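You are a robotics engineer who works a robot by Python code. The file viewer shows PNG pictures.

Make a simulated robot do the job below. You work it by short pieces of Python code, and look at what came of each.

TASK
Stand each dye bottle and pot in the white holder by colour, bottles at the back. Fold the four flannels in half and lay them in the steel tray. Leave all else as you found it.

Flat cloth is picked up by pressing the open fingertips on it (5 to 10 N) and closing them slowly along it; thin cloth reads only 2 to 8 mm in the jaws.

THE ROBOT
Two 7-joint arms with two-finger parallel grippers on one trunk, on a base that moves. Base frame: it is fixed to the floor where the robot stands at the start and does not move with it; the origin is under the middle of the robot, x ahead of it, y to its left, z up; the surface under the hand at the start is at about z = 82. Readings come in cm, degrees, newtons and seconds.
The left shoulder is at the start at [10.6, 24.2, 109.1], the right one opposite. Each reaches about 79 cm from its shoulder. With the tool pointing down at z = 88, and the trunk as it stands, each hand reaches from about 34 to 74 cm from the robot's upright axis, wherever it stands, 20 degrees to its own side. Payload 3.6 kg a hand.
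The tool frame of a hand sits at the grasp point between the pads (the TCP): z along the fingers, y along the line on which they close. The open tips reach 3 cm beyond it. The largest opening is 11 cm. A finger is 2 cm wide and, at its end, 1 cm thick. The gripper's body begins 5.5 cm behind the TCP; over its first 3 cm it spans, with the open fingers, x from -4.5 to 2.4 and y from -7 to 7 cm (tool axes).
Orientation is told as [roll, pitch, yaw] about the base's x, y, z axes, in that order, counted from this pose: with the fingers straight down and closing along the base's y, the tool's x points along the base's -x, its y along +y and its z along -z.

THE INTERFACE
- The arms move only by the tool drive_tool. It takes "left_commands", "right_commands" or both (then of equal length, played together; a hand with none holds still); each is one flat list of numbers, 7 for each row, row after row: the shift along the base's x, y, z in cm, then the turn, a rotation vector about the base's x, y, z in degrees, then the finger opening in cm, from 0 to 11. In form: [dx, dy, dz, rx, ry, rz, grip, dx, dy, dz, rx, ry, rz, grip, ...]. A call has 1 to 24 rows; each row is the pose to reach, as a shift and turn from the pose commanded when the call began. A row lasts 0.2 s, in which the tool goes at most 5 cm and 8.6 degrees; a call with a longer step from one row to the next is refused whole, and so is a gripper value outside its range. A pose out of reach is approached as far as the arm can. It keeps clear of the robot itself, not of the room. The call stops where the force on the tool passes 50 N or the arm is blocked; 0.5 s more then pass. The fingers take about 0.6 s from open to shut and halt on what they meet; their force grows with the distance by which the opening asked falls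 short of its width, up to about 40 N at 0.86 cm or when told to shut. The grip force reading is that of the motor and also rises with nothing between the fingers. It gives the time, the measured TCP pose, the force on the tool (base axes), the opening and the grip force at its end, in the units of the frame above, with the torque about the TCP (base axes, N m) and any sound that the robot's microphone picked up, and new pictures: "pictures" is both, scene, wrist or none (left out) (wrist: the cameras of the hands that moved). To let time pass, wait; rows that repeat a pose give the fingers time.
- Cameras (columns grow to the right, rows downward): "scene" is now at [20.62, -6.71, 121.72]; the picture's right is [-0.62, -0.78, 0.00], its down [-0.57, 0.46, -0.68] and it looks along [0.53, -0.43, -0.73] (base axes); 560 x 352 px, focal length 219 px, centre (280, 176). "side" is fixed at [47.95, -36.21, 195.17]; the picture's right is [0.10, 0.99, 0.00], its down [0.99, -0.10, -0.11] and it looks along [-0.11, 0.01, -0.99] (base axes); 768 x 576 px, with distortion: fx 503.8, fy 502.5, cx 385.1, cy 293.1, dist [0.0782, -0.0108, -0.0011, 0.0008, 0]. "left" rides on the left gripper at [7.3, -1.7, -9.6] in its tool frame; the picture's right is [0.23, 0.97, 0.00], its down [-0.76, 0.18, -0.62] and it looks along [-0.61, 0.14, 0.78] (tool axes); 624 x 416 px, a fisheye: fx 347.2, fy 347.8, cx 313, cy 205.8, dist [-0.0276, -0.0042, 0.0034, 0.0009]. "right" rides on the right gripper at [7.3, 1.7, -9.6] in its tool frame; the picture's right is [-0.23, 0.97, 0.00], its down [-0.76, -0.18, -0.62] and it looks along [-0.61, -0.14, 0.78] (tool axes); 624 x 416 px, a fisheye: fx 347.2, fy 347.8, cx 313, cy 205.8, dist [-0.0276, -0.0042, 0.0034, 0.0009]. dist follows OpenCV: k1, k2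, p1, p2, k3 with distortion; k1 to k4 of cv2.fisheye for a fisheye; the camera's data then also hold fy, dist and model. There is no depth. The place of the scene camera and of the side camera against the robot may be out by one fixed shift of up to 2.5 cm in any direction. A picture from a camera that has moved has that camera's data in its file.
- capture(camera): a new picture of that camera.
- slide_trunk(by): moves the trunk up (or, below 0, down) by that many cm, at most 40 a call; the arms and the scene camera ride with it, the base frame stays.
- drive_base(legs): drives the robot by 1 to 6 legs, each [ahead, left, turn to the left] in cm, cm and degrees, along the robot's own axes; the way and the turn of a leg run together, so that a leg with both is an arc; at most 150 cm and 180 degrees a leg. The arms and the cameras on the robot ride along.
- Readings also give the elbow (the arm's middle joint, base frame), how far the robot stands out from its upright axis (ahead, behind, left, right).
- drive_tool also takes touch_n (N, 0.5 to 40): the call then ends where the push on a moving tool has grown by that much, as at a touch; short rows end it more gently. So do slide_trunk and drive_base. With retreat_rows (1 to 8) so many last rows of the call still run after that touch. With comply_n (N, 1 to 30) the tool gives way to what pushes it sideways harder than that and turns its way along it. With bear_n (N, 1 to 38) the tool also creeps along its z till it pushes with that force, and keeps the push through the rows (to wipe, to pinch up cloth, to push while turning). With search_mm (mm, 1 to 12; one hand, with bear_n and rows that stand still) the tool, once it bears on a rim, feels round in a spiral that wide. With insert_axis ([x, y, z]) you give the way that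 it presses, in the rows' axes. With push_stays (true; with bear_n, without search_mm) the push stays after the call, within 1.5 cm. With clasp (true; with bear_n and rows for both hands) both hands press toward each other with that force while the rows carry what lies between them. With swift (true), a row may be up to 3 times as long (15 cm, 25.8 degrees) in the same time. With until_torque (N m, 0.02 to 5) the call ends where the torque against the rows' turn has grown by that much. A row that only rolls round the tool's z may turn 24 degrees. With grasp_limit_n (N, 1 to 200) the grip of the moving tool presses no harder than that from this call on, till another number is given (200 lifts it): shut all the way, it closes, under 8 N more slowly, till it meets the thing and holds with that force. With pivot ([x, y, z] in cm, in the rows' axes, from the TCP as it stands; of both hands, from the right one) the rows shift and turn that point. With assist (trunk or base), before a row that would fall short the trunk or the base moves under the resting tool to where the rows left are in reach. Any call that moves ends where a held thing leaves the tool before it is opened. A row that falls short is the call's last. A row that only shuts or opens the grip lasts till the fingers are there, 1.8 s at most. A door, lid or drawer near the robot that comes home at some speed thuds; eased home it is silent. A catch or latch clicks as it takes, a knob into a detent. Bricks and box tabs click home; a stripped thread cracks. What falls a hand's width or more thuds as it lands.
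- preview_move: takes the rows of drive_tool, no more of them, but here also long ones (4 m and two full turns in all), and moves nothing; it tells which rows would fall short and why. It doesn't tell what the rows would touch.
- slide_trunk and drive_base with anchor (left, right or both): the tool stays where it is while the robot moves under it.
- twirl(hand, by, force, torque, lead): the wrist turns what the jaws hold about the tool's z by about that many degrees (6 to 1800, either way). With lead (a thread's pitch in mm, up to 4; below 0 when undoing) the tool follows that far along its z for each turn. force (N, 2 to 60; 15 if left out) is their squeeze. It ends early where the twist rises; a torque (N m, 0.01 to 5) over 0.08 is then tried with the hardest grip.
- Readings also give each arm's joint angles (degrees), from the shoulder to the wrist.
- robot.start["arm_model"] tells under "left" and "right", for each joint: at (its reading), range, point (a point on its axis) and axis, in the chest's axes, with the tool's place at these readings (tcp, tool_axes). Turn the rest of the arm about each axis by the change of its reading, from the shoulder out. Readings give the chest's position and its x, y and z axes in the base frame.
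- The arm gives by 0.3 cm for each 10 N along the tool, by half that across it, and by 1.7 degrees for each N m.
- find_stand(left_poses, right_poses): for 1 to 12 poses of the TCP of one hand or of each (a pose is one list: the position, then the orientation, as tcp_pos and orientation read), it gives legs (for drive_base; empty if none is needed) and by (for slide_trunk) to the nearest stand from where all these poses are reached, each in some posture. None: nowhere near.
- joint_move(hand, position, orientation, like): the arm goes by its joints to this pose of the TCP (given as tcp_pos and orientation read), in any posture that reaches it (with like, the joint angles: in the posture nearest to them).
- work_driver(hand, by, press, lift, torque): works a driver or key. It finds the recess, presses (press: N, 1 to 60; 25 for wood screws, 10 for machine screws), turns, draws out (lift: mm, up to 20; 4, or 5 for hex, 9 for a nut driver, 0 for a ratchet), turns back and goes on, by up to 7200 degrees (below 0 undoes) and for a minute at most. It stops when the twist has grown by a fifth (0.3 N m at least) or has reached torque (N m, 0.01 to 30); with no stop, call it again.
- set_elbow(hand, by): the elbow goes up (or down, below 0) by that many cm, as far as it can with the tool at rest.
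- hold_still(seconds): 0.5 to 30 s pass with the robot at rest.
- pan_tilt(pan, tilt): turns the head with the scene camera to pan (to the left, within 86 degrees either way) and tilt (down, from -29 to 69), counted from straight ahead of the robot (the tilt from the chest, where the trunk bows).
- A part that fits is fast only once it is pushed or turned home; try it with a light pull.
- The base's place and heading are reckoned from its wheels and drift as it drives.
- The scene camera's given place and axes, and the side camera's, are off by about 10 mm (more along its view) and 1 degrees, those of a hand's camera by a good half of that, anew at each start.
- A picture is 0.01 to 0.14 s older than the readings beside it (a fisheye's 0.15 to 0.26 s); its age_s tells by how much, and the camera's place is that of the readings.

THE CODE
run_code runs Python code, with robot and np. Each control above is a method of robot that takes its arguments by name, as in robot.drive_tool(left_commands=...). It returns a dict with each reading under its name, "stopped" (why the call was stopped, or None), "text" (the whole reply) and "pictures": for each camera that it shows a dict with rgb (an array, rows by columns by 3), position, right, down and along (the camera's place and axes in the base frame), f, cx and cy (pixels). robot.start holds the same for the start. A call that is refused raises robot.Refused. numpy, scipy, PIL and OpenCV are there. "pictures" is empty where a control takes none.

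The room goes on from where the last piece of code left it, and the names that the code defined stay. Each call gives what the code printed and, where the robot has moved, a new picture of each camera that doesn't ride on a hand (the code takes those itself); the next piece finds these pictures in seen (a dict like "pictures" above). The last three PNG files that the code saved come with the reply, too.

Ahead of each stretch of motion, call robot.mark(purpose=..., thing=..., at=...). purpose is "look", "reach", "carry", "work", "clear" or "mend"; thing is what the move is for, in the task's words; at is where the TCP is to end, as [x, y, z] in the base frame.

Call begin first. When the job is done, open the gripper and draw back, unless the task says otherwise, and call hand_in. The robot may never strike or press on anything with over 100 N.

Request:
begin()

```text
The code runs in /workdir/runs/start0.
clock: 0.0
left_tcp_pos: [41.25, -2.74, 109.24]
left_orientation: [0.3, 0.2, 0.2]
left_ft_force: [0.0, 0.0, 0.0]
left_moment: [0.0, 0.0, 0.0]
left_gripper_width: 11.0
left_grasp_force: 0.1
left_joint angles: [142.2, 7.8, -97.1, 94.3, 161.0, -105.2, 116.3]
left_elbow: [35.39, 25.49, 128.2]
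right_tcp_pos: [31.5, -47.26, 110.56]
right_orientation: [-0.6, 0.2, -0.1]
right_ft_force: [0.0, 0.0, 0.0]
right_moment: [0.0, 0.0, 0.0]
right_gripper_width: 11.0
right_grasp_force: 0.1
right_joint angles: [42.8, 135.7, -21.1, 115.2, 164.3, -105.1, 37.0]
right_elbow: [2.61, -46.7, 129.29]
trunk travel left (down, up): [-20.9, 55.4]
robot x, y, heading: [0.34, 0.02, -0.0]
stands out: [47.0, 27.0, 31.0, 55.0]
chest position: [8.73, -0.02, 109.56]
chest axes: [[0.9704, 0.0, -0.2415], [0.0, 1.0, 0.0002], [0.2415, -0.0002, 0.9704]]
head pan, tilt: [-38.6, 46.9]
at 0 s; pictures: scene, side
```

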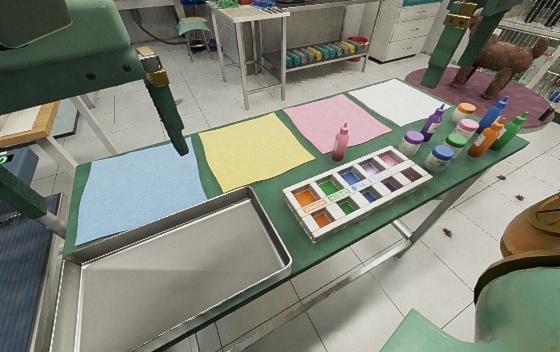

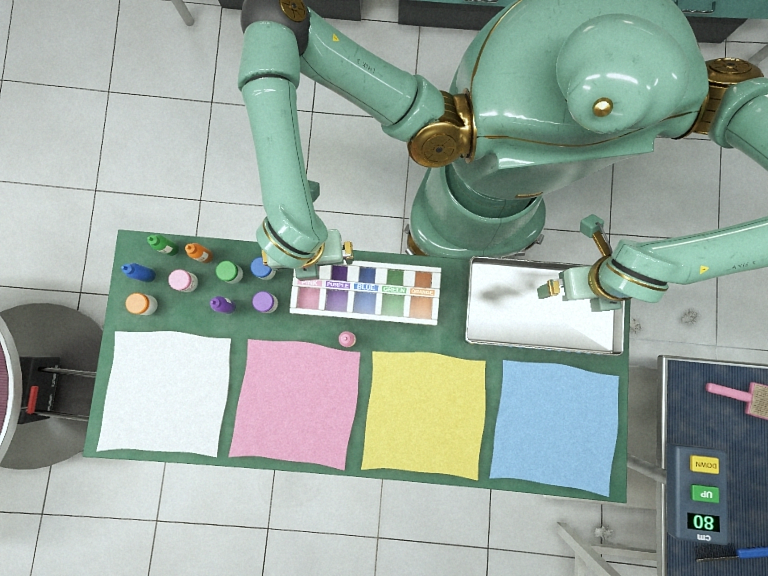

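```python
from PIL import Image
import cv2
print(robot.start.keys())
for k,v in robot.start['pictures'].items():
    print(k,{a:(b if a!='rgb' else b.shape) for a,b in v.items()})
print(robot.start['arm_model'])
def up(img,box,s,name):
    im=Image.fromarray(img).crop(box); im=im.resize((im.width*s,im.height*s),Image.LANCZOS); im.save(name)
S=robot.start['pictures']
up(S['side']['rgb'],(100,210,460,370),4,'a.png')
up(S['scene']['rgb'],(260,70,560,260),5,'b.png')
```

```text
dict_keys(['stopped', 'text', 'clock', 'left_tcp_pos', 'left_orientation', 'left_ft_force', 'left_moment', 'left_gripper_width', 'left_grasp_force', 'left_joint angles', 'left_elbow', 'right_tcp_pos', 'right_orientation', 'right_ft_force', 'right_moment', 'right_gripper_width', 'right_grasp_force', 'right_joint angles', 'right_elbow', 'trunk travel left (down, up)', 'robot x, y, heading', 'stands out', 'chest position', 'chest axes', 'head pan, tilt', 'pictures', 'arm_model'])
scene {'position': array([ 20.62,  -6.71, 121.72]), 'right': array([-6.234e-01, -7.819e-01,  1.000e-04]), 'down': array([-0.571 ,  0.4552, -0.6832]), 'along': array([ 0.5341, -0.426 , -0.7303]), 'f': 219.1, 'cx': 280.0, 'cy': 176.0, 'age_s': 0.107, 'rgb': (352, 560, 3)}
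right {'position': array([ 24.3 , -45.41, 120.12]), 'right': array([ 0.2286,  0.9735, -0.0109]), 'down': array([ 0.7626, -0.1721,  0.6236]), 'along': array([ 0.6052, -0.1509, -0.7817]), 'f': 347.2, 'cx': 313.0, 'cy': 205.8, 'fy': 347.8, 'dist': array([-0.0276, -0.0042,  0.0034,  0.0009]), 'model': 'fisheye', 'age_s': 0.246, 'rgb': (416, 624, 3)}
left {'position': array([ 34.  ,  -4.54, 118.73]), 'right': array([-0.2309,  0.973 ,  0.0061]), 'down': array([0.7616, 0.1768, 0.6234]), 'along': array([ 0.6056,  0.1486, -0.7819]), 'f': 347.2, 'cx': 313.0, 'cy': 205.8, 'fy': 347.8, 'dist': array([-0.0276, -0.0042,  0.0034,  0.0009]), 'model': 'fisheye', 'age_s': 0.174, 'rgb': (416, 624, 3)}
side {'position': array([ 47.95, -36.21, 195.17]), 'right': array([0.0998, 0.995 , 0.    ]), 'down': array([ 0.9894, -0.0992, -0.106 ]), 'along': array([-0.1055,  0.0106, -0.9944]), 'f': 503.8, 'cx': 385.1, 'cy': 293.1, 'fy': 502.5, 'dist': array([ 0.0782, -0.0108, -0.0011,  0.0008,  0.    ]), 'model': 'radial', 'age_s': 0.128, 'rgb': (576, 768, 3)}
{'left': {'at': [142.24, 7.79, -97.06, 94.32, 161.03, -105.18, 116.34], 'range': [[-66.0, 170.0], [-23.0, 147.0], [-147.0, 147.0], [2.0, 144.0], [-164.0, 164.0], [-164.0, 164.0], [-172.0, 172.0]], 'point': [[1.94, 17.39, 0.01], [1.94, 24.19, 0.01], [7.62, 25.46, 7.35], [21.38, 25.56, 24.55], [24.41, 16.61, 26.58], [27.02, -2.8, 26.03], [28.34, -2.77, 20.69]], 'axis': [[0.0, -1.0, 0.0002], [-0.7909, 0.0002, 0.612], [-0.6063, -0.1356, -0.7836], [0.7747, 0.1217, -0.6205], [-0.1333, 0.9907, 0.0279], [-0.8751, 0.3787, 0.3014], [-0.2393, -0.0051, 0.9709]], 'slides': [False, False, False, False, False, False, False], 'tcp': [31.57, -2.7, 7.58], 'tool_axes': [[-0.9709, -0.0038, -0.2394], [-0.0049, 1.0, 0.0041], [0.2393, 0.0051, -0.9709]]}, 'right': {'at':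 [42.82, 135.74, -21.09, 115.21, 164.33, -105.13, 36.98], 'range': [[-66.0, 170.0], [-23.0, 147.0], [-147.0, 147.0], [2.0, 144.0], [-164.0, 164.0], [-164.0, 164.0], [-172.0, 172.0]], 'point': [[1.94, -17.35, 0.02], [1.94, -24.15, 0.02], [-2.62, -30.68, 4.94], [-10.76, -46.67, 17.72], [-1.95, -48.24, 21.36], [17.26, -46.99, 24.96], [18.57, -47.05, 19.62]], 'axis': [[0.0, -1.0, 0.0002], [-0.7332, -0.0001, -0.6801], [-0.487, -0.6978, 0.5252], [-0.1791, 0.6683, 0.722], [0.9809, 0.0642, 0.1839], [0.622, -0.6985, -0.354], [0.2383, -0.0117, -0.9711]], 'slides': [False, False, False, False, False, False, False], 'tcp': [21.79, -47.21, 6.51], 'tool_axes': [[-0.9712, 0.0016, -0.2383], [0.0044, 0.9999, -0.011], [0.2383, -0.0117, -0.9711]]}}
at 0 s; pictures: a.png, b.png
```

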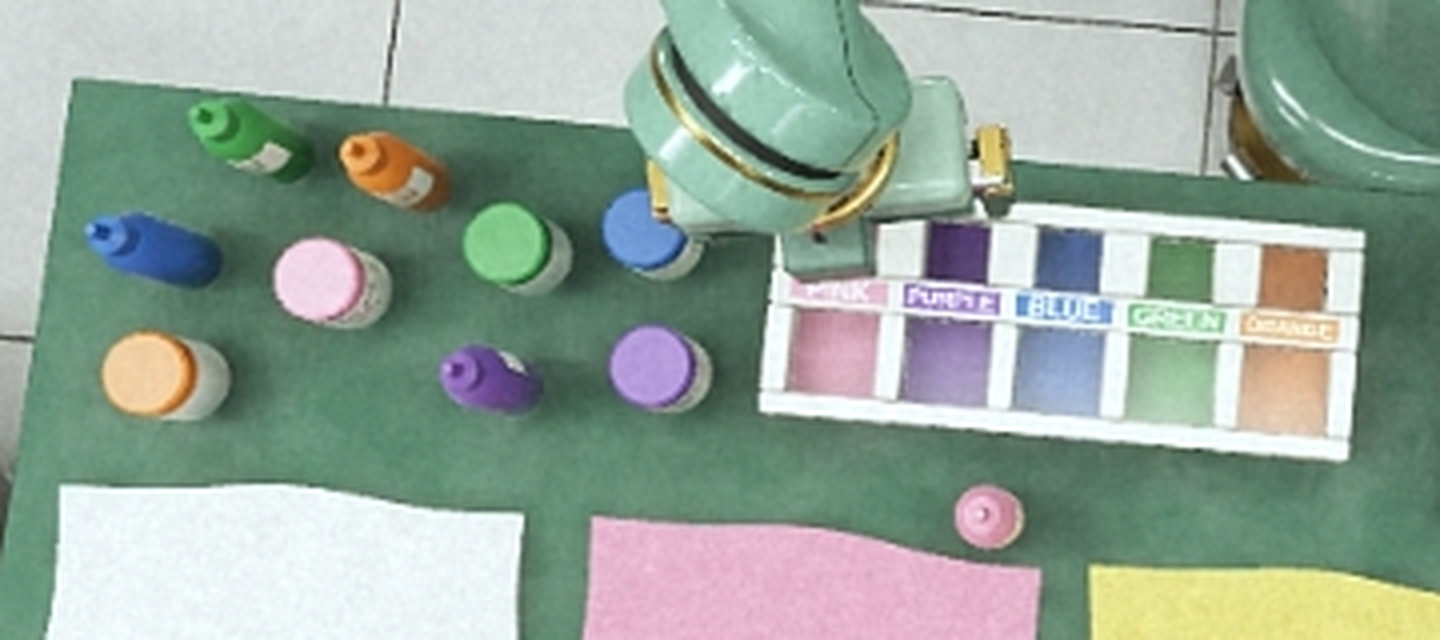

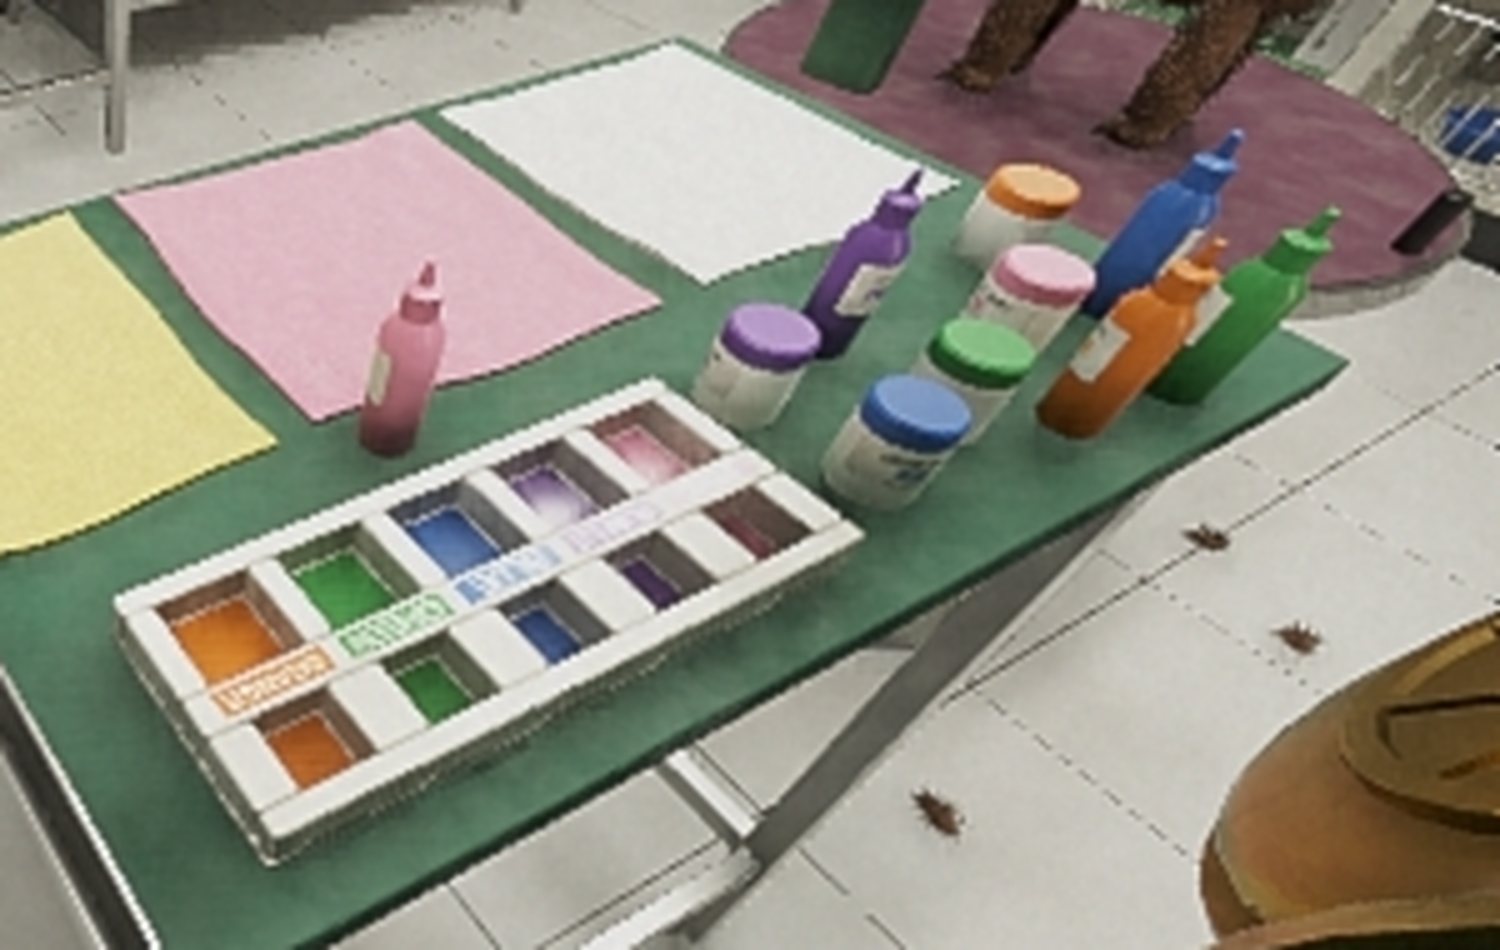

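```python
def ray(c,u,v):
    m=c.get('model')
    K=np.array([[c['f'],0,c['cx']],[0,c.get('fy',c['f']),c['cy']],[0,0,1.]])
    p=np.array([[[u,v]]],float)
    if m=='fisheye': q=cv2.fisheye.undistortPoints(p,K,np.array(c['dist'],float))[0,0]
    elif m=='radial': q=cv2.undistortPoints(p,K,np.array(c['dist'],float))[0,0]
    else: q=np.array([(u-c['cx'])/c['f'],(v-c['cy'])/c['f']])
    d=q[0]*np.array(c['right'])+q[1]*np.array(c['down'])+np.array(c['along'])
    return d/np.linalg.norm(d)
def onz(c,u,v,z):
    d=ray(c,u,v); p=np.array(c['position'],float); return p+d*(z-p[2])/d[2]
def proj(c,P):
    P=np.atleast_2d(np.array(P,float))-np.array(c['position'])
    X=np.stack([P@c['right'],P@c['down'],P@c['along']],1)
    K=np.array([[c['f'],0,c['cx']],[0,c.get('fy',c['f']),c['cy']],[0,0,1.]])
    m=c.get('model')
    if m=='fisheye': q=cv2.fisheye.projectPoints(X[None],np.zeros(3),np.zeros(3),K,np.array(c['dist'],float))[0][0]
    elif m=='radial': q=cv2.projectPoints(X,np.zeros(3),np.zeros(3),K,np.array(c['dist'],float))[0][:,0]
    else: q=X[:,:2]/X[:,2:]*c['f']+[c['cx'],c['cy']]
    return q
def tri(obs):
    A=np.zeros((3,3));b=np.zeros(3)
    R=[]
    for c,u,v in obs:
        d=ray(c,u,v);M=np.eye(3)-np.outer(d,d);A+=M;b+=M@c['position'];R.append((M,np.array(c['position'])))
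    P=np.linalg.solve(A,b)
    return P,[round(float(np.linalg.norm(M@(P-p))),2) for M,p in R]
np.set_printoptions(precision=2,suppress=True,linewidth=150)
up(S['right']['rgb'],(0,0,624,416),2,'a.png')
up(S['left']['rgb'],(0,0,624,416),2,'b.png')
up(S['side']['rgb'],(60,200,660,520),2,'c.png')
```

```text
at 0 s; pictures: a.png, b.png, c.png
```

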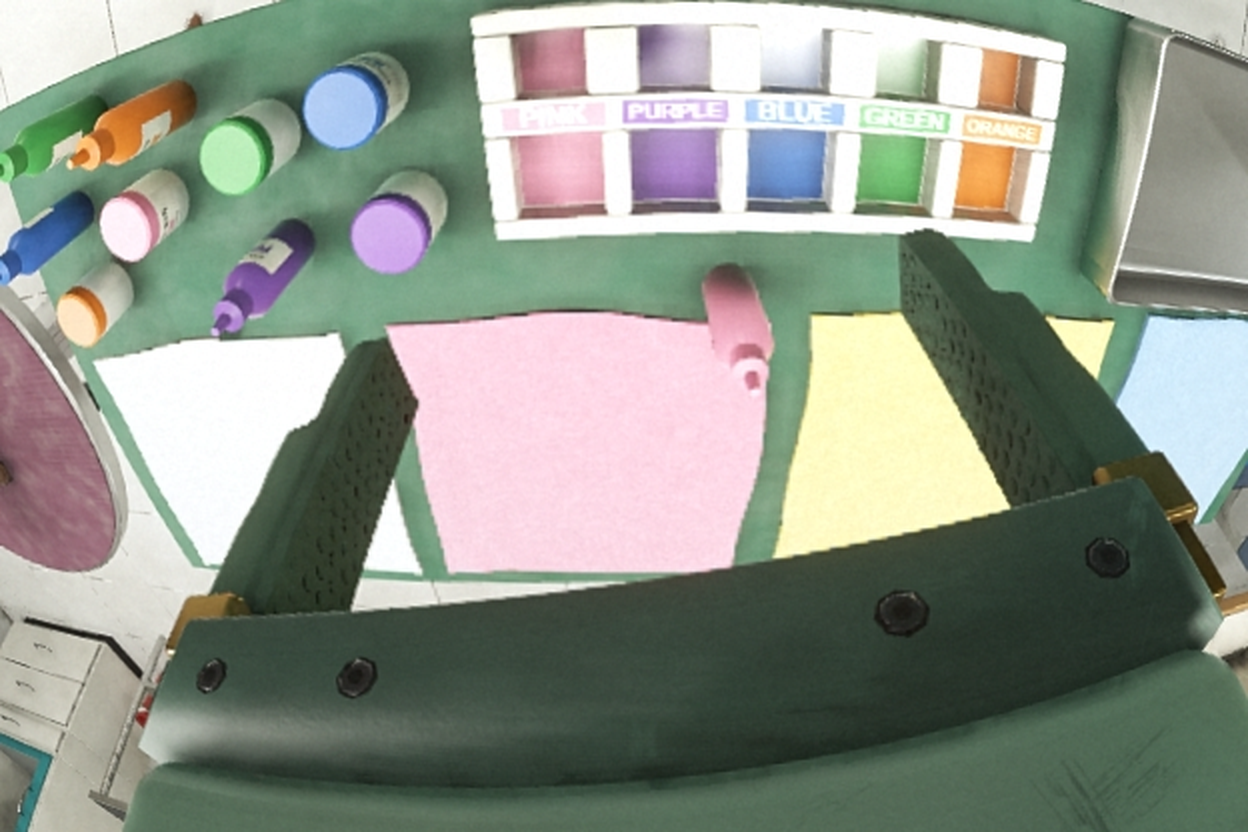

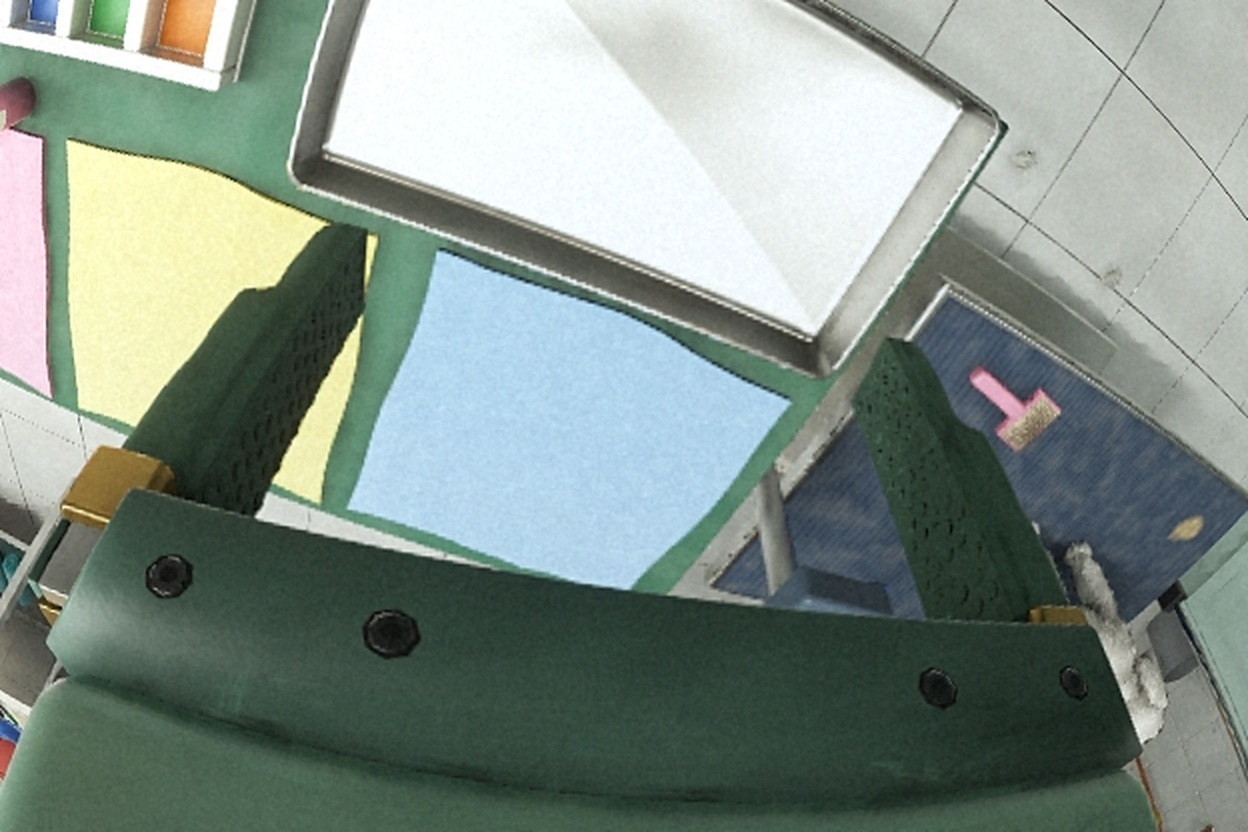

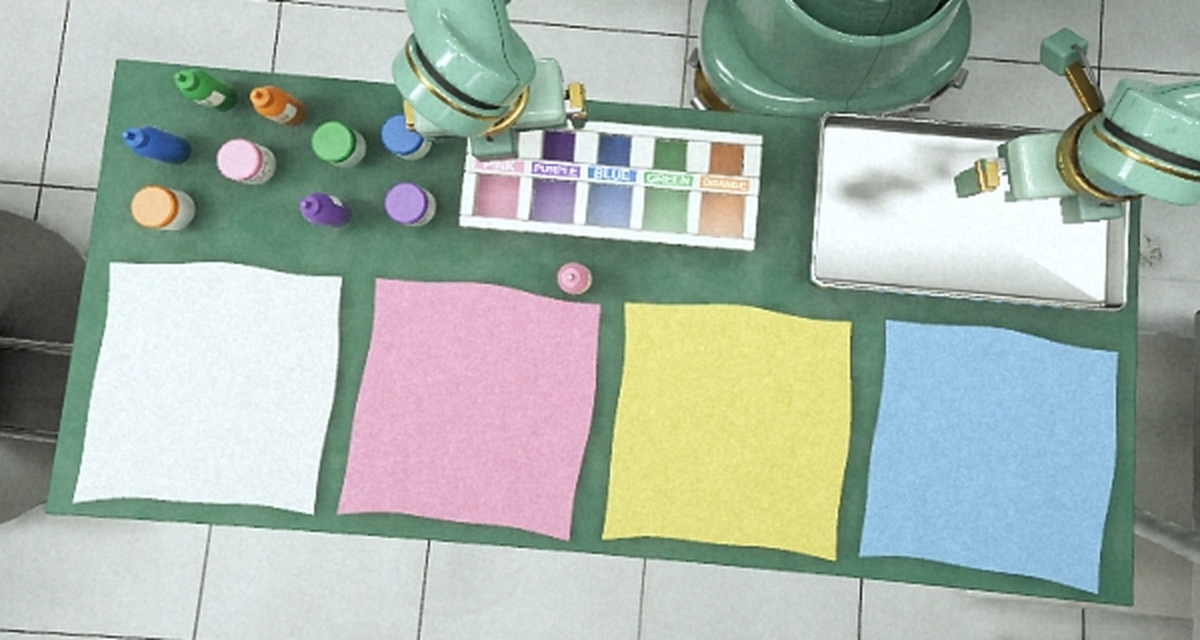

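```python
def cv(u,v,x0,y0,s): return (x0+(u+.5)/s-.5,y0+(v+.5)/s-.5)
side={'A1':(110,263),'A2':(341,277),'A3':(315,513),'A4':(74,501),'B1':(376,279),'B2':(600,305),'B3':(569,540),'B4':(338,513),'C1':(625,303),'C2':(851,322),'C3':(835,559),'C4':(603,539),'D1':(886,320),'D2':(1118,352),'D3':(1098,592),'D4':(860,555),'T1':(117,60),'T3':(1133,605),'T4':(47,513)}
side={k:cv(*v,60,200,2) for k,v in side.items()}
side.update({k:cv(*v,100,210,4) for k,v in {'H2':(1365,232),'H3':(1347,459),'H4':(759,411)}.items()})
right={k:cv(*v,0,0,2) for k,v in {'A1':(94,361),'A2':(339,334),'A3':(421,573),'A4':(203,566),'B1':(386,326),'B4':(449,572),'C1':(811,314),'C2':(1113,322),'D1':(1147,317),'H1':(471,17),'H2':(1066,44),'H3':(1033,240),'H4':(497,239)}.items()}
left={k:cv(*v,0,0,2) for k,v in {'B2':(44,137),'C1':(66,140),'C2':(378,237),'C3':(322,503),'D1':(438,249),'D2':(791,402),'D4':(348,510),'B3':(52,398),'H3':(218,89)}.items()}
scene={k:cv(*v,260,70,5) for k,v in {'A1':(960,184),'A2':(707,284),'A3':(441,112),'A4':(677,42),'B1':(661,302),'B2':(316,421),'B3':(115,197),'B4':(414,121),'C1':(277,442),'C4':(68,211),'T1':(1348,362),'H1':(864,533),'H2':(268,838),'H3':(114,600),'H4':(655,379)}.items()}
OB={'side':side,'right':right,'left':left,'scene':scene}
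for k in sorted(set(side)|set(right)):
    o=[(S[c],*OB[c][k]) for c in OB if k in OB[c]]
    print(k,[c for c in OB if k in OB[c]],tri(o) if len(o)>1 else '', [onz(a,b,c,82)[:2] for a,b,c in o])
def avg(cam,n=6):
    L=[robot.capture(camera=cam) for i in range(n)]
    L=[(l['pictures'][cam] if 'pictures' in l else l) for l in L]
    c=dict(L[-1]); c['rgb']=np.mean([l['rgb'].astype(float) for l in L],0).round().astype(np.uint8); return c
r=robot.capture(camera='scene'); print(r.keys())
up(S['scene']['rgb'],(40,110,330,352),4,'a.png')
```

```text
A1 ['side', 'right', 'scene'] (array([ 37.99, -94.46,  83.33]), [0.59, 0.18, 0.57]) [array([ 38.46, -94.97]), array([ 38.33, -95.98]), array([ 38.21, -98.27])]
A2 ['side', 'right', 'scene'] (array([ 42.14, -69.89,  83.5 ]), [0.52, 0.26, 0.57]) [array([ 42.59, -70.26]), array([ 42.73, -70.58]), array([ 42.64, -73.02])]
A3 ['side', 'right', 'scene'] (array([ 66.61, -74.5 ,  83.57]), [0.88, 0.19, 0.79]) [array([ 67.6 , -74.51]), array([ 68.12, -75.65]), array([ 68.12, -78.16])]
A4 ['side', 'right', 'scene'] (array([ 62.43, -98.93,  83.83]), [0.87, 0.13, 0.75]) [array([ 63.41, -99.46]), array([  64.31, -101.79]), array([  63.86, -103.98])]
B1 ['side', 'right', 'scene'] (array([ 42.73, -66.27,  83.35]), [0.56, 0.31, 0.45]) [array([ 43.2 , -66.45]), array([ 43.05, -66.86]), array([ 43.35, -69.02])]
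B2 ['side', 'left', 'scene'] (array([ 48.12, -42.23,  82.86]), [0.58, 0.69, 0.92]) [array([ 48.61, -41.95]), array([ 48.  , -42.19]), array([ 48.87, -44.26])]
B3 ['side', 'left', 'scene'] (array([ 72.6 , -48.12,  82.75]), [0.8, 0.75, 1.12]) [array([ 73.34, -47.63]), array([ 72.49, -47.92]), array([ 74.05, -50.48])]
B4 ['side', 'right', 'scene'] (array([ 66.98, -72.  ,  83.48]), [0.74, 0.23, 0.76]) [array([ 67.87, -72.08]), array([ 68.38, -72.82]), array([ 68.45, -75.39])]
C1 ['side', 'right', 'left', 'scene'] (array([ 48.13, -39.45,  83.01]), [0.62, 0.2, 0.48, 0.81]) [array([ 48.67, -39.16]), array([ 48.54, -39.24]), array([ 48.2, -39.8]), array([ 48.98, -41.37])]
C2 ['side', 'right', 'left'] (array([ 53.  , -14.8 ,  82.38]), [0.36, 0.15, 0.4]) [array([ 53.21, -14.42]), array([ 53.44, -14.53]), array([ 52.82, -15.09])]
C3 ['side', 'left'] (array([ 77.91, -19.61,  81.81]), [0.33, 0.33]) [array([ 78.05, -19.35]), array([ 77.41, -19.77])]
C4 ['side', 'scene'] (array([ 72.69, -44.42,  83.85]), [0.76, 0.76]) [array([ 73.61, -43.97]), array([ 74.62, -46.8 ])]
D1 ['side', 'right', 'left'] (array([ 53.18, -11.  ,  82.26]), [0.4, 0.16, 0.41]) [array([ 53.36, -10.56]), array([ 53.53, -10.84]), array([ 52.97, -11.29])]
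D2 ['side', 'left'] (array([59.16, 13.57, 81.93]), [0.31, 0.31]) [array([59.14, 13.87]), array([59.05, 13.2 ])]
D3 ['side']  [array([83.69,  7.71])]
D4 ['side', 'left'] (array([ 77.58, -17.05,  82.29]), [0.41, 0.41]) [array([ 77.88, -16.64]), array([ 77.6 , -17.45])]
H1 ['right', 'scene'] (array([ 25.48, -53.66,  86.32]), [0.02, 0.02]) [array([ 25.65, -54.72]), array([ 26.05, -59.4 ])]
H2 ['side', 'right', 'scene'] (array([ 31.63, -22.71,  85.64]), [0.51, 0.29, 0.33]) [array([ 31.41, -21.84]), array([ 32.1 , -20.51]), array([ 32.7 , -24.71])]
H3 ['side', 'right', 'left', 'scene'] (array([ 43.78, -24.95,  85.29]), [0.56, 0.1, 0.54, 0.84]) [array([ 44.13, -24.27]), array([ 45.52, -22.98]), array([ 44.43, -26.32]), array([ 45.9, -27.6])]
H4 ['side', 'right', 'scene'] (array([ 37.87, -56.32,  85.72]), [0.61, 0.25, 0.5]) [array([ 38.14, -56.82]), array([ 39.07, -57.36]), array([ 39.34, -62.04])]
T1 ['side', 'scene'] (array([ 15.6 , -92.82,  82.81]), [0.37, 0.37]) [array([ 15.75, -93.14]), array([ 15.13, -94.91])]
T3 ['side']  [array([85.25, 11.07])]
T4 ['side']  [array([  64.31, -102.22])]
dict_keys(['stopped', 'text', 'taken', 'pictures'])
at 0 s; pictures: a.png
```

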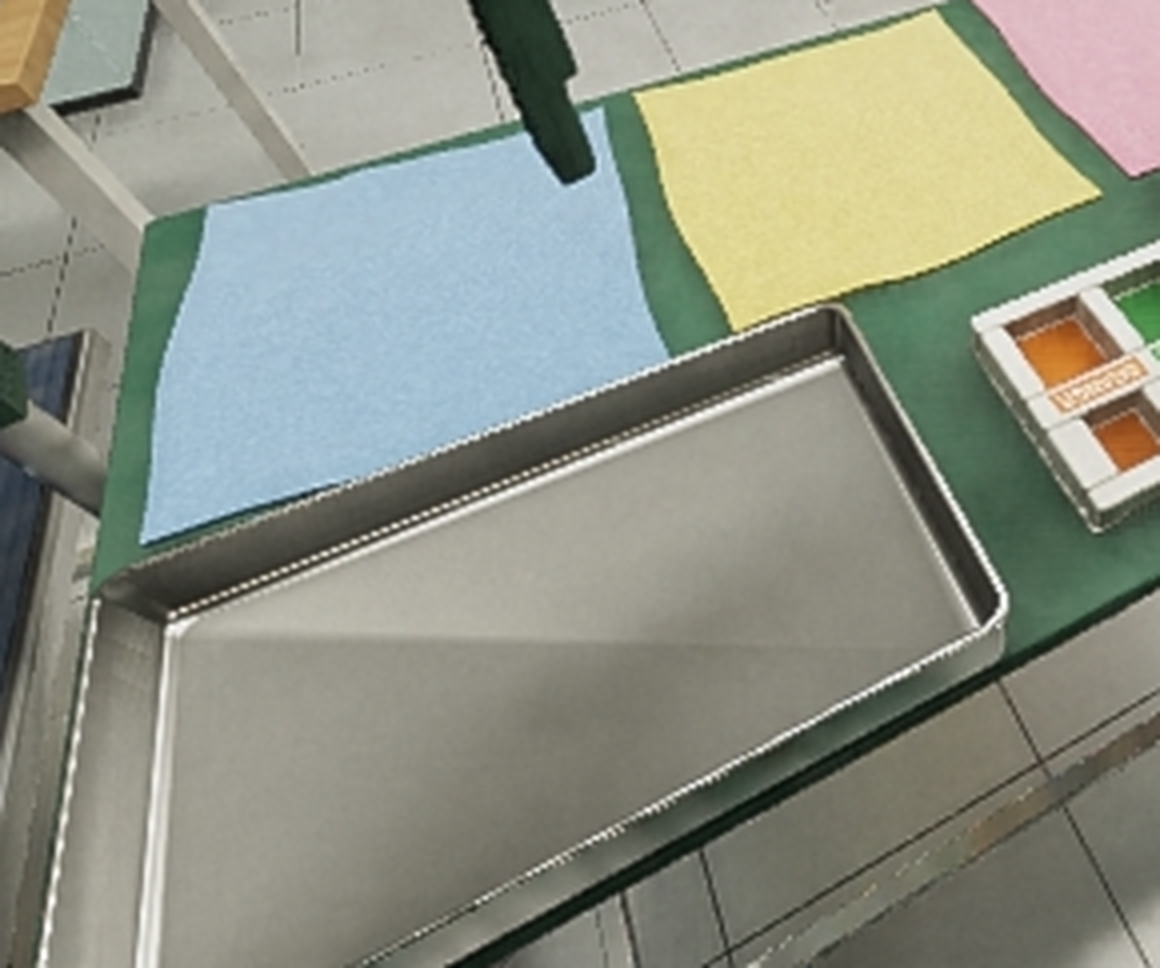

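```python
from scipy.optimize import least_squares
from scipy.spatial.transform import Rotation as Rot
scene.update({k:cv(*v,40,110,4) for k,v in {'D2':(141,545),'D3':(208,206),'D4':(604,108),'C3':(636,93),'T3':(148,222)}.items()})
def adj(c,p):
    c=dict(c);R=Rot.from_rotvec(np.radians(p[3:])).as_matrix()
    c['position']=np.array(c['position'])+p[:3]
    for k in('right','down','along'): c[k]=R@np.array(c[k])
    return c
names=[k for k in sorted(set(side)|set(right)) if sum(k in OB[c] for c in OB)>1]
cams=list(OB)
P0=np.array([tri([(S[c],*OB[c][k]) for c in OB if k in OB[c]])[0][:2] for k in names])
sig={'side':[1.5,1.5,1.5,1,1,1],'scene':[1.5,1.5,1.5,1,1,1],'left':[.5,.5,.5,.6,.6,.6],'right':[.5,.5,.5,.6,.6,.6]}
def unpack(x):
    cp={c:x[6*i:6*i+6] for i,c in enumerate(cams)};zt,zh=x[24:26];P=x[26:].reshape(-1,2)
    P={k:np.r_[P[i],zh if k[0]=='H' else zt if k[0]=='T' else zt+.15] for i,k in enumerate(names)}
    return cp,zt,zh,P
def res(x):
    cp,zt,zh,P=unpack(x);r=[]
    for c in cams:
        cc=adj(S[c],cp[c]);ks=[k for k in names if k in OB[c]]
        r+=list((proj(cc,[P[k] for k in ks])-np.array([OB[c][k] for k in ks])).ravel()/.6)
        r+=list(cp[c]/sig[c])
    r.append((zt-82)/.7)
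    return np.array(r)
sol=least_squares(res,np.r_[np.zeros(24),82,85,P0.ravel()],loss='soft_l1')
cp,zt,zh,PP=unpack(sol.x);print(cp,zt,zh,np.sqrt(np.mean(sol.fun**2)))
for k in PP:print(k,PP[k])
C0={c:adj(S[c],cp[c]) for c in cams}
A={c:avg(c,8) for c in cams}
for c in cams: C0[c]['rgb']=A[c]['rgb']
for uv in [(447,232),(502,178),(519,197)]: print(onz(C0['scene'],*uv,0))
up(A['right']['rgb'],(0,10,240,180),6,'a.png')
up(A['right']['rgb'],(225,0,545,205),5,'b.png')
up(A['side']['rgb'],(0,0,768,300),2,'c.png')
```

```text
{'side': array([-1.16, -0.51, -0.94,  0.21, -0.27, -0.4 ]), 'right': array([ 0.15, -0.35, -0.22,  0.67,  0.55,  0.06]), 'left': array([-0.03,  0.3 ,  0.17, -0.17, -0.  , -0.1 ]), 'scene': array([-0.1 ,  0.88,  0.03,  0.46,  0.5 ,  0.24])} 82.25695142223044 84.74927575180581 0.5475721737742527
A1 [ 37.63 -94.16  82.41]
A2 [ 41.94 -69.81  82.41]
A3 [ 66.4  -74.37  82.41]
A4 [ 62.17 -98.9   82.41]
B1 [ 42.4  -66.15  82.41]
B2 [ 47.88 -41.98  82.41]
B3 [ 72.32 -47.77  82.41]
B4 [ 66.74 -71.82  82.41]
C1 [ 47.98 -39.28  82.41]
C2 [ 52.69 -14.87  82.41]
C3 [ 77.22 -19.76  82.41]
C4 [ 72.66 -44.17  82.41]
D1 [ 52.85 -11.09  82.41]
D2 [58.8  13.23 82.41]
D3 [83.06  6.97 82.41]
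D4 [ 77.15 -17.23  82.41]
H1 [ 25.36 -53.91  84.75]
H2 [ 31.37 -22.24  84.75]
H3 [ 43.65 -24.67  84.75]
H4 [ 37.64 -56.25  84.75]
T1 [ 15.2  -92.21  82.26]
T3 [84.62 10.33 82.26]
[   8.34 -125.9     0.  ]
[   3.5  -203.28    0.  ]
[ -10.15 -192.1     0.  ]
at 0 s; pictures: a.png, b.png, c.png
```

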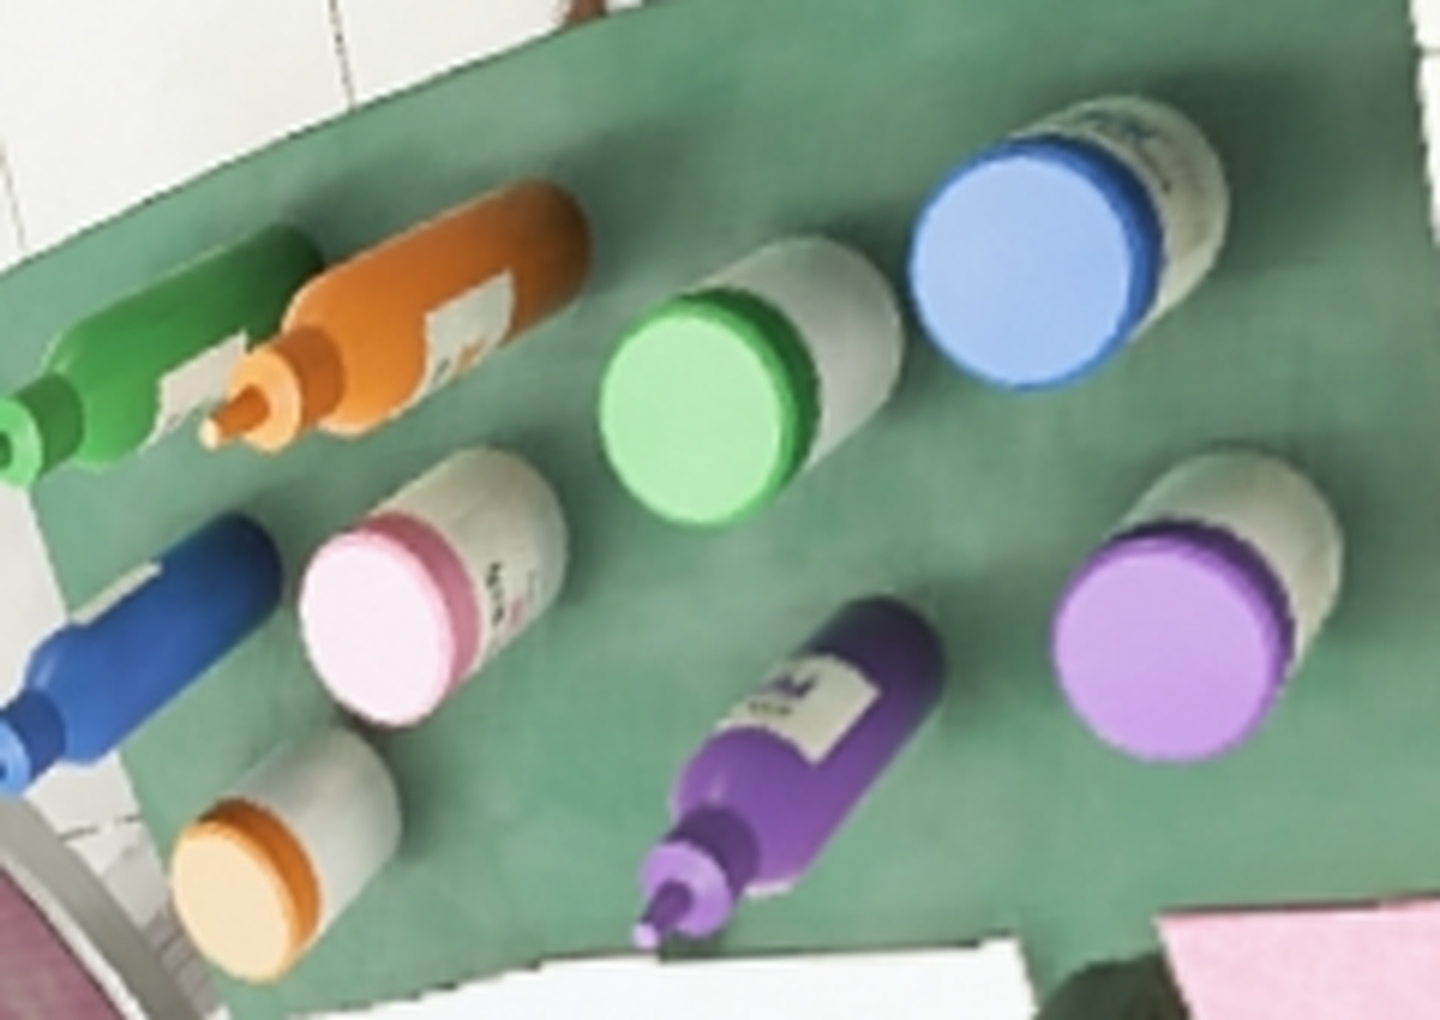

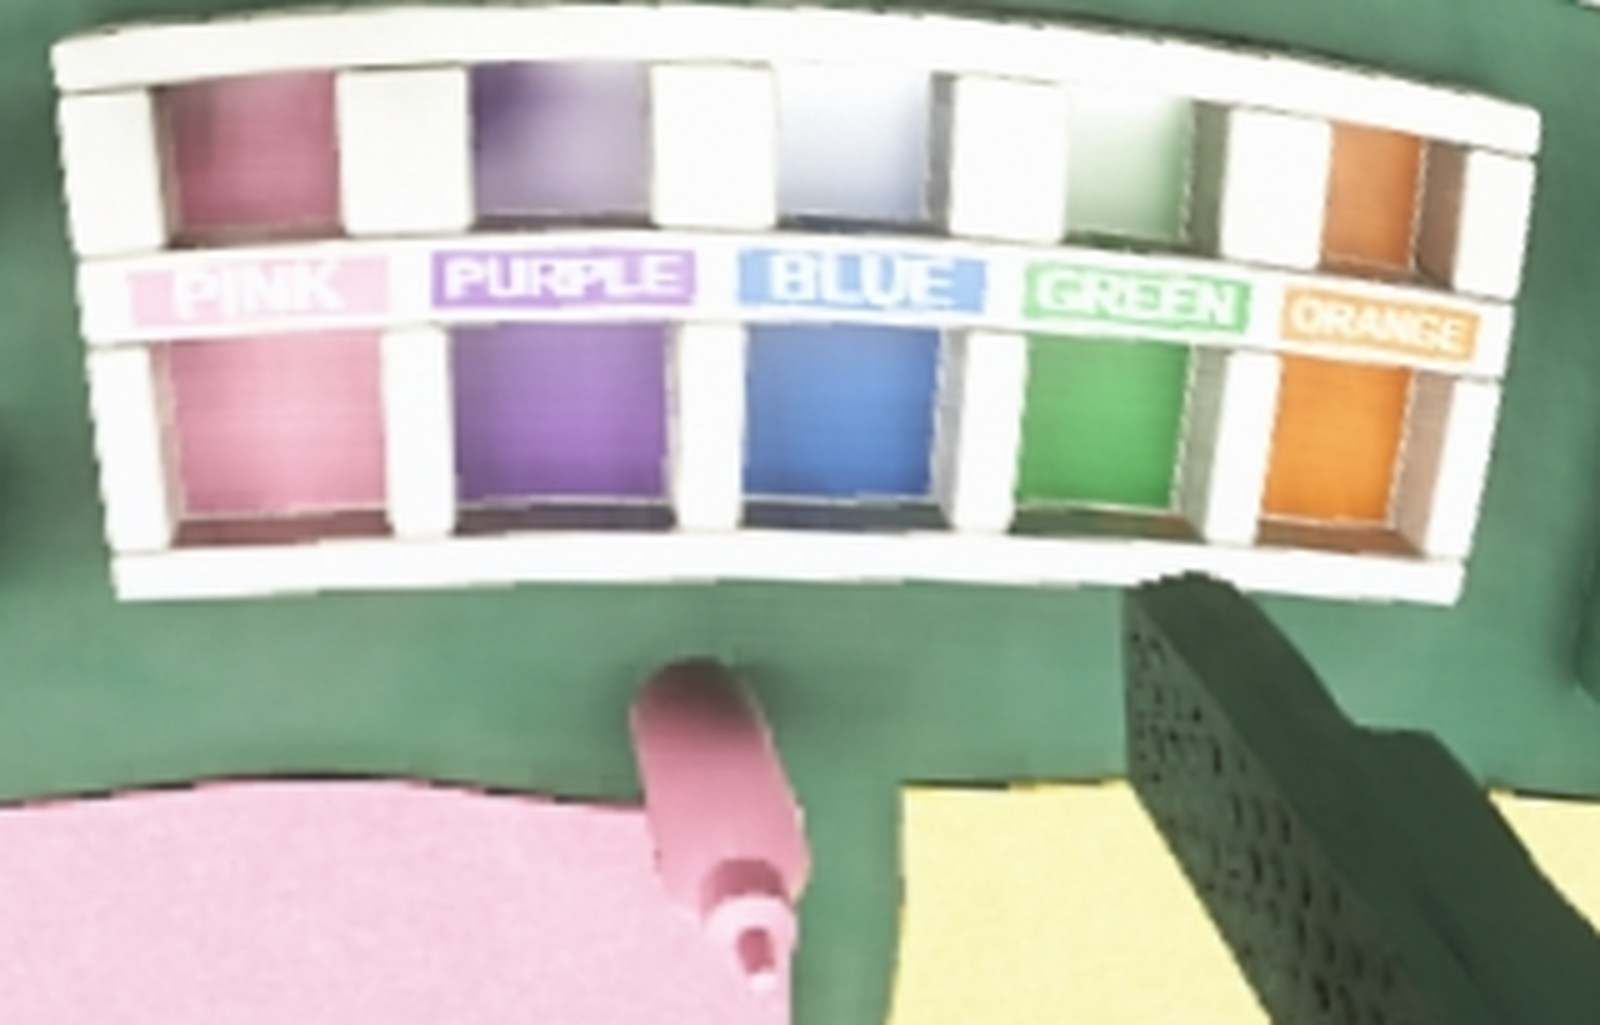

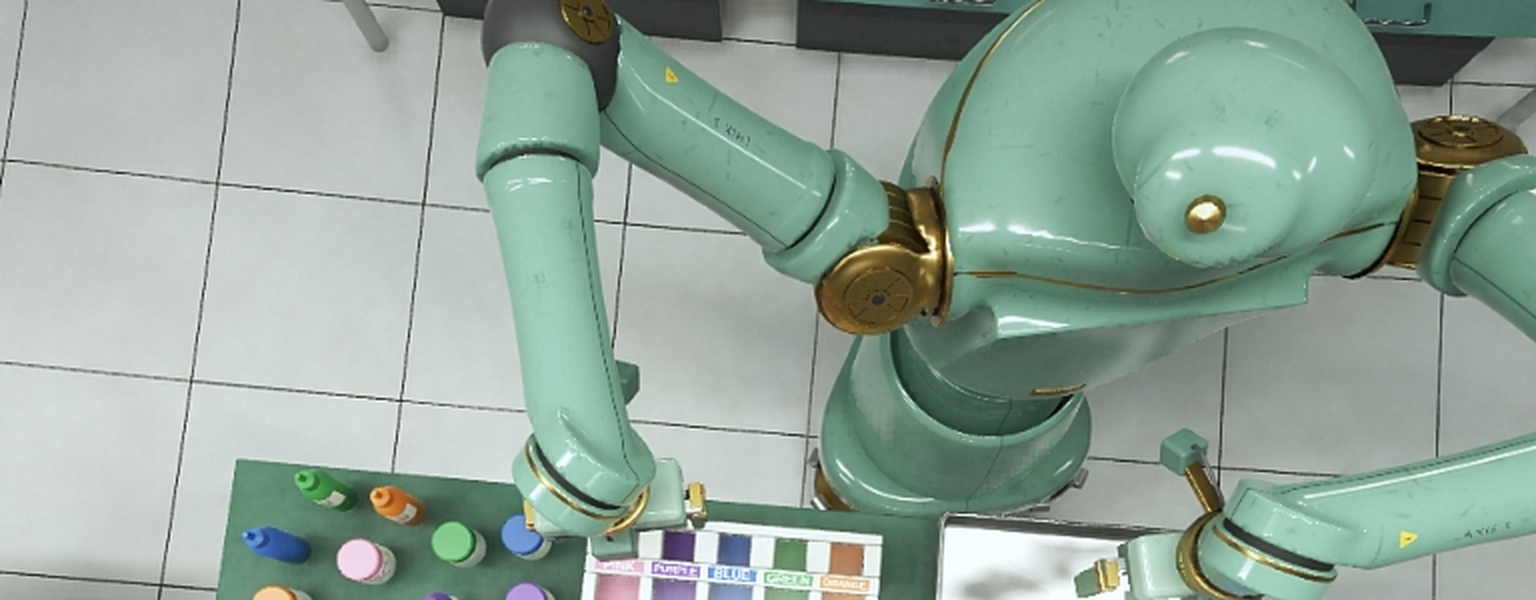

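```python
obj={
'pot_blue':{'right':cv(1022,268,0,10,6),'side':cv(643,228,100,210,4),'scene':cv(916,404,260,70,5)},
'pot_green':{'right':cv(692,418,0,10,6),'side':cv(505,243,100,210,4),'scene':cv(982,345,260,70,5)},
'pot_purple':{'right':cv(1163,652,0,10,6),'side':cv(652,366,100,210,4),'scene':cv(771,331,260,70,5)},
'pot_pink':{'right':cv(372,628,0,10,6),'side':cv(318,279,100,210,4),'scene':cv(1046,267,260,70,5)},
'pot_orange':{'right':cv(232,900,0,10,6),'side':cv(148,374,100,210,4),'scene':cv(1034,185,260,70,5)},
'bot_orange':{'right':cv(210,433,0,10,6),'side':cv(350,148,100,210,4),'scene':cv(1219,241,260,70,5)},
'bot_purple':{'right':cv(647,935,0,10,6),'side':cv(448,371,100,210,4),'scene':cv(917,173,260,70,5)},
'bot_pink':{'right':cv(762,978,225,0,5),'side':cv(982,514,100,210,4),'scene':cv(429,264,260,70,5)},
'bot_green':{'side':cv(196,114,100,210,4),'scene':cv(1334,210,260,70,5)},
'bot_blue':{'side':cv(92,233,100,210,4),'scene':cv(1237,133,260,70,5)}}
O={}
for k,o in obj.items():
    O[k],e=tri([(C0[c],*o[c]) for c in o]);print(k,O[k],e)
def ortho(c,z,org,ang,w,h,s=20,name=None):
    # picture right = table's long axis (to robot's left), down = away from robot
    a=np.radians(ang);ev=np.array([np.cos(a),np.sin(a),0]);eu=np.array([-np.sin(a),np.cos(a),0])
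    U,V=np.meshgrid((np.arange(int(w*s))+.5)/s,(np.arange(int(h*s))+.5)/s)
    P=np.array([org[0],org[1],z])+U.reshape(-1,1)*eu+V.reshape(-1,1)*ev
    q=proj(c,P).astype(np.float32).reshape(*U.shape,2)
    im=cv2.remap(c['rgb'],q[...,0],q[...,1],cv2.INTER_CUBIC)
    if name: Image.fromarray(im).save(name)
    return im
d=PP['H2']-PP['H1'];print(np.degrees(np.arctan2(-d[0],d[1])),np.linalg.norm(d));d=PP['H3']-PP['H4'];print(np.degrees(np.arctan2(-d[0],d[1])),np.linalg.norm(d))
a=np.radians(-10.77);EV=np.array([np.cos(a),np.sin(a),0]);EU=np.array([-np.sin(a),np.cos(a),0])
org=PP['H1']-2*EU-2*EV
ims=[ortho(C0[c],zh,org,-10.77,36,16.5,30) for c in('right','side','scene')]
Image.fromarray(np.vstack(ims)).save('a.png')
```

```text
pot_blue [ 27.54 -61.    87.26] [0.08, 0.07, 0.12]
pot_green [ 27.62 -68.3   87.24] [0.1, 0.1, 0.14]
pot_purple [ 34.96 -61.2   87.1 ] [0.1, 0.08, 0.08]
pot_pink [ 28.51 -78.08  87.31] [0.13, 0.06, 0.14]
pot_orange [ 32.62 -87.07  87.16] [0.11, 0.07, 0.15]
bot_orange [ 23.09 -73.69  93.45] [0.08, 0.05, 0.06]
bot_purple [ 34.81 -69.84  93.06] [0.1, 0.08, 0.09]
bot_pink [ 44.81 -44.14  93.08] [0.11, 0.1, 0.08]
bot_green [ 20.61 -80.99  93.43] [0.02, 0.02]
bot_blue [ 26.11 -86.39  93.33] [0.05, 0.05]
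-10.73776444771923 32.23186249398169
-10.777148967674373 32.153956134983126
at 0 s; pictures: a.png
```

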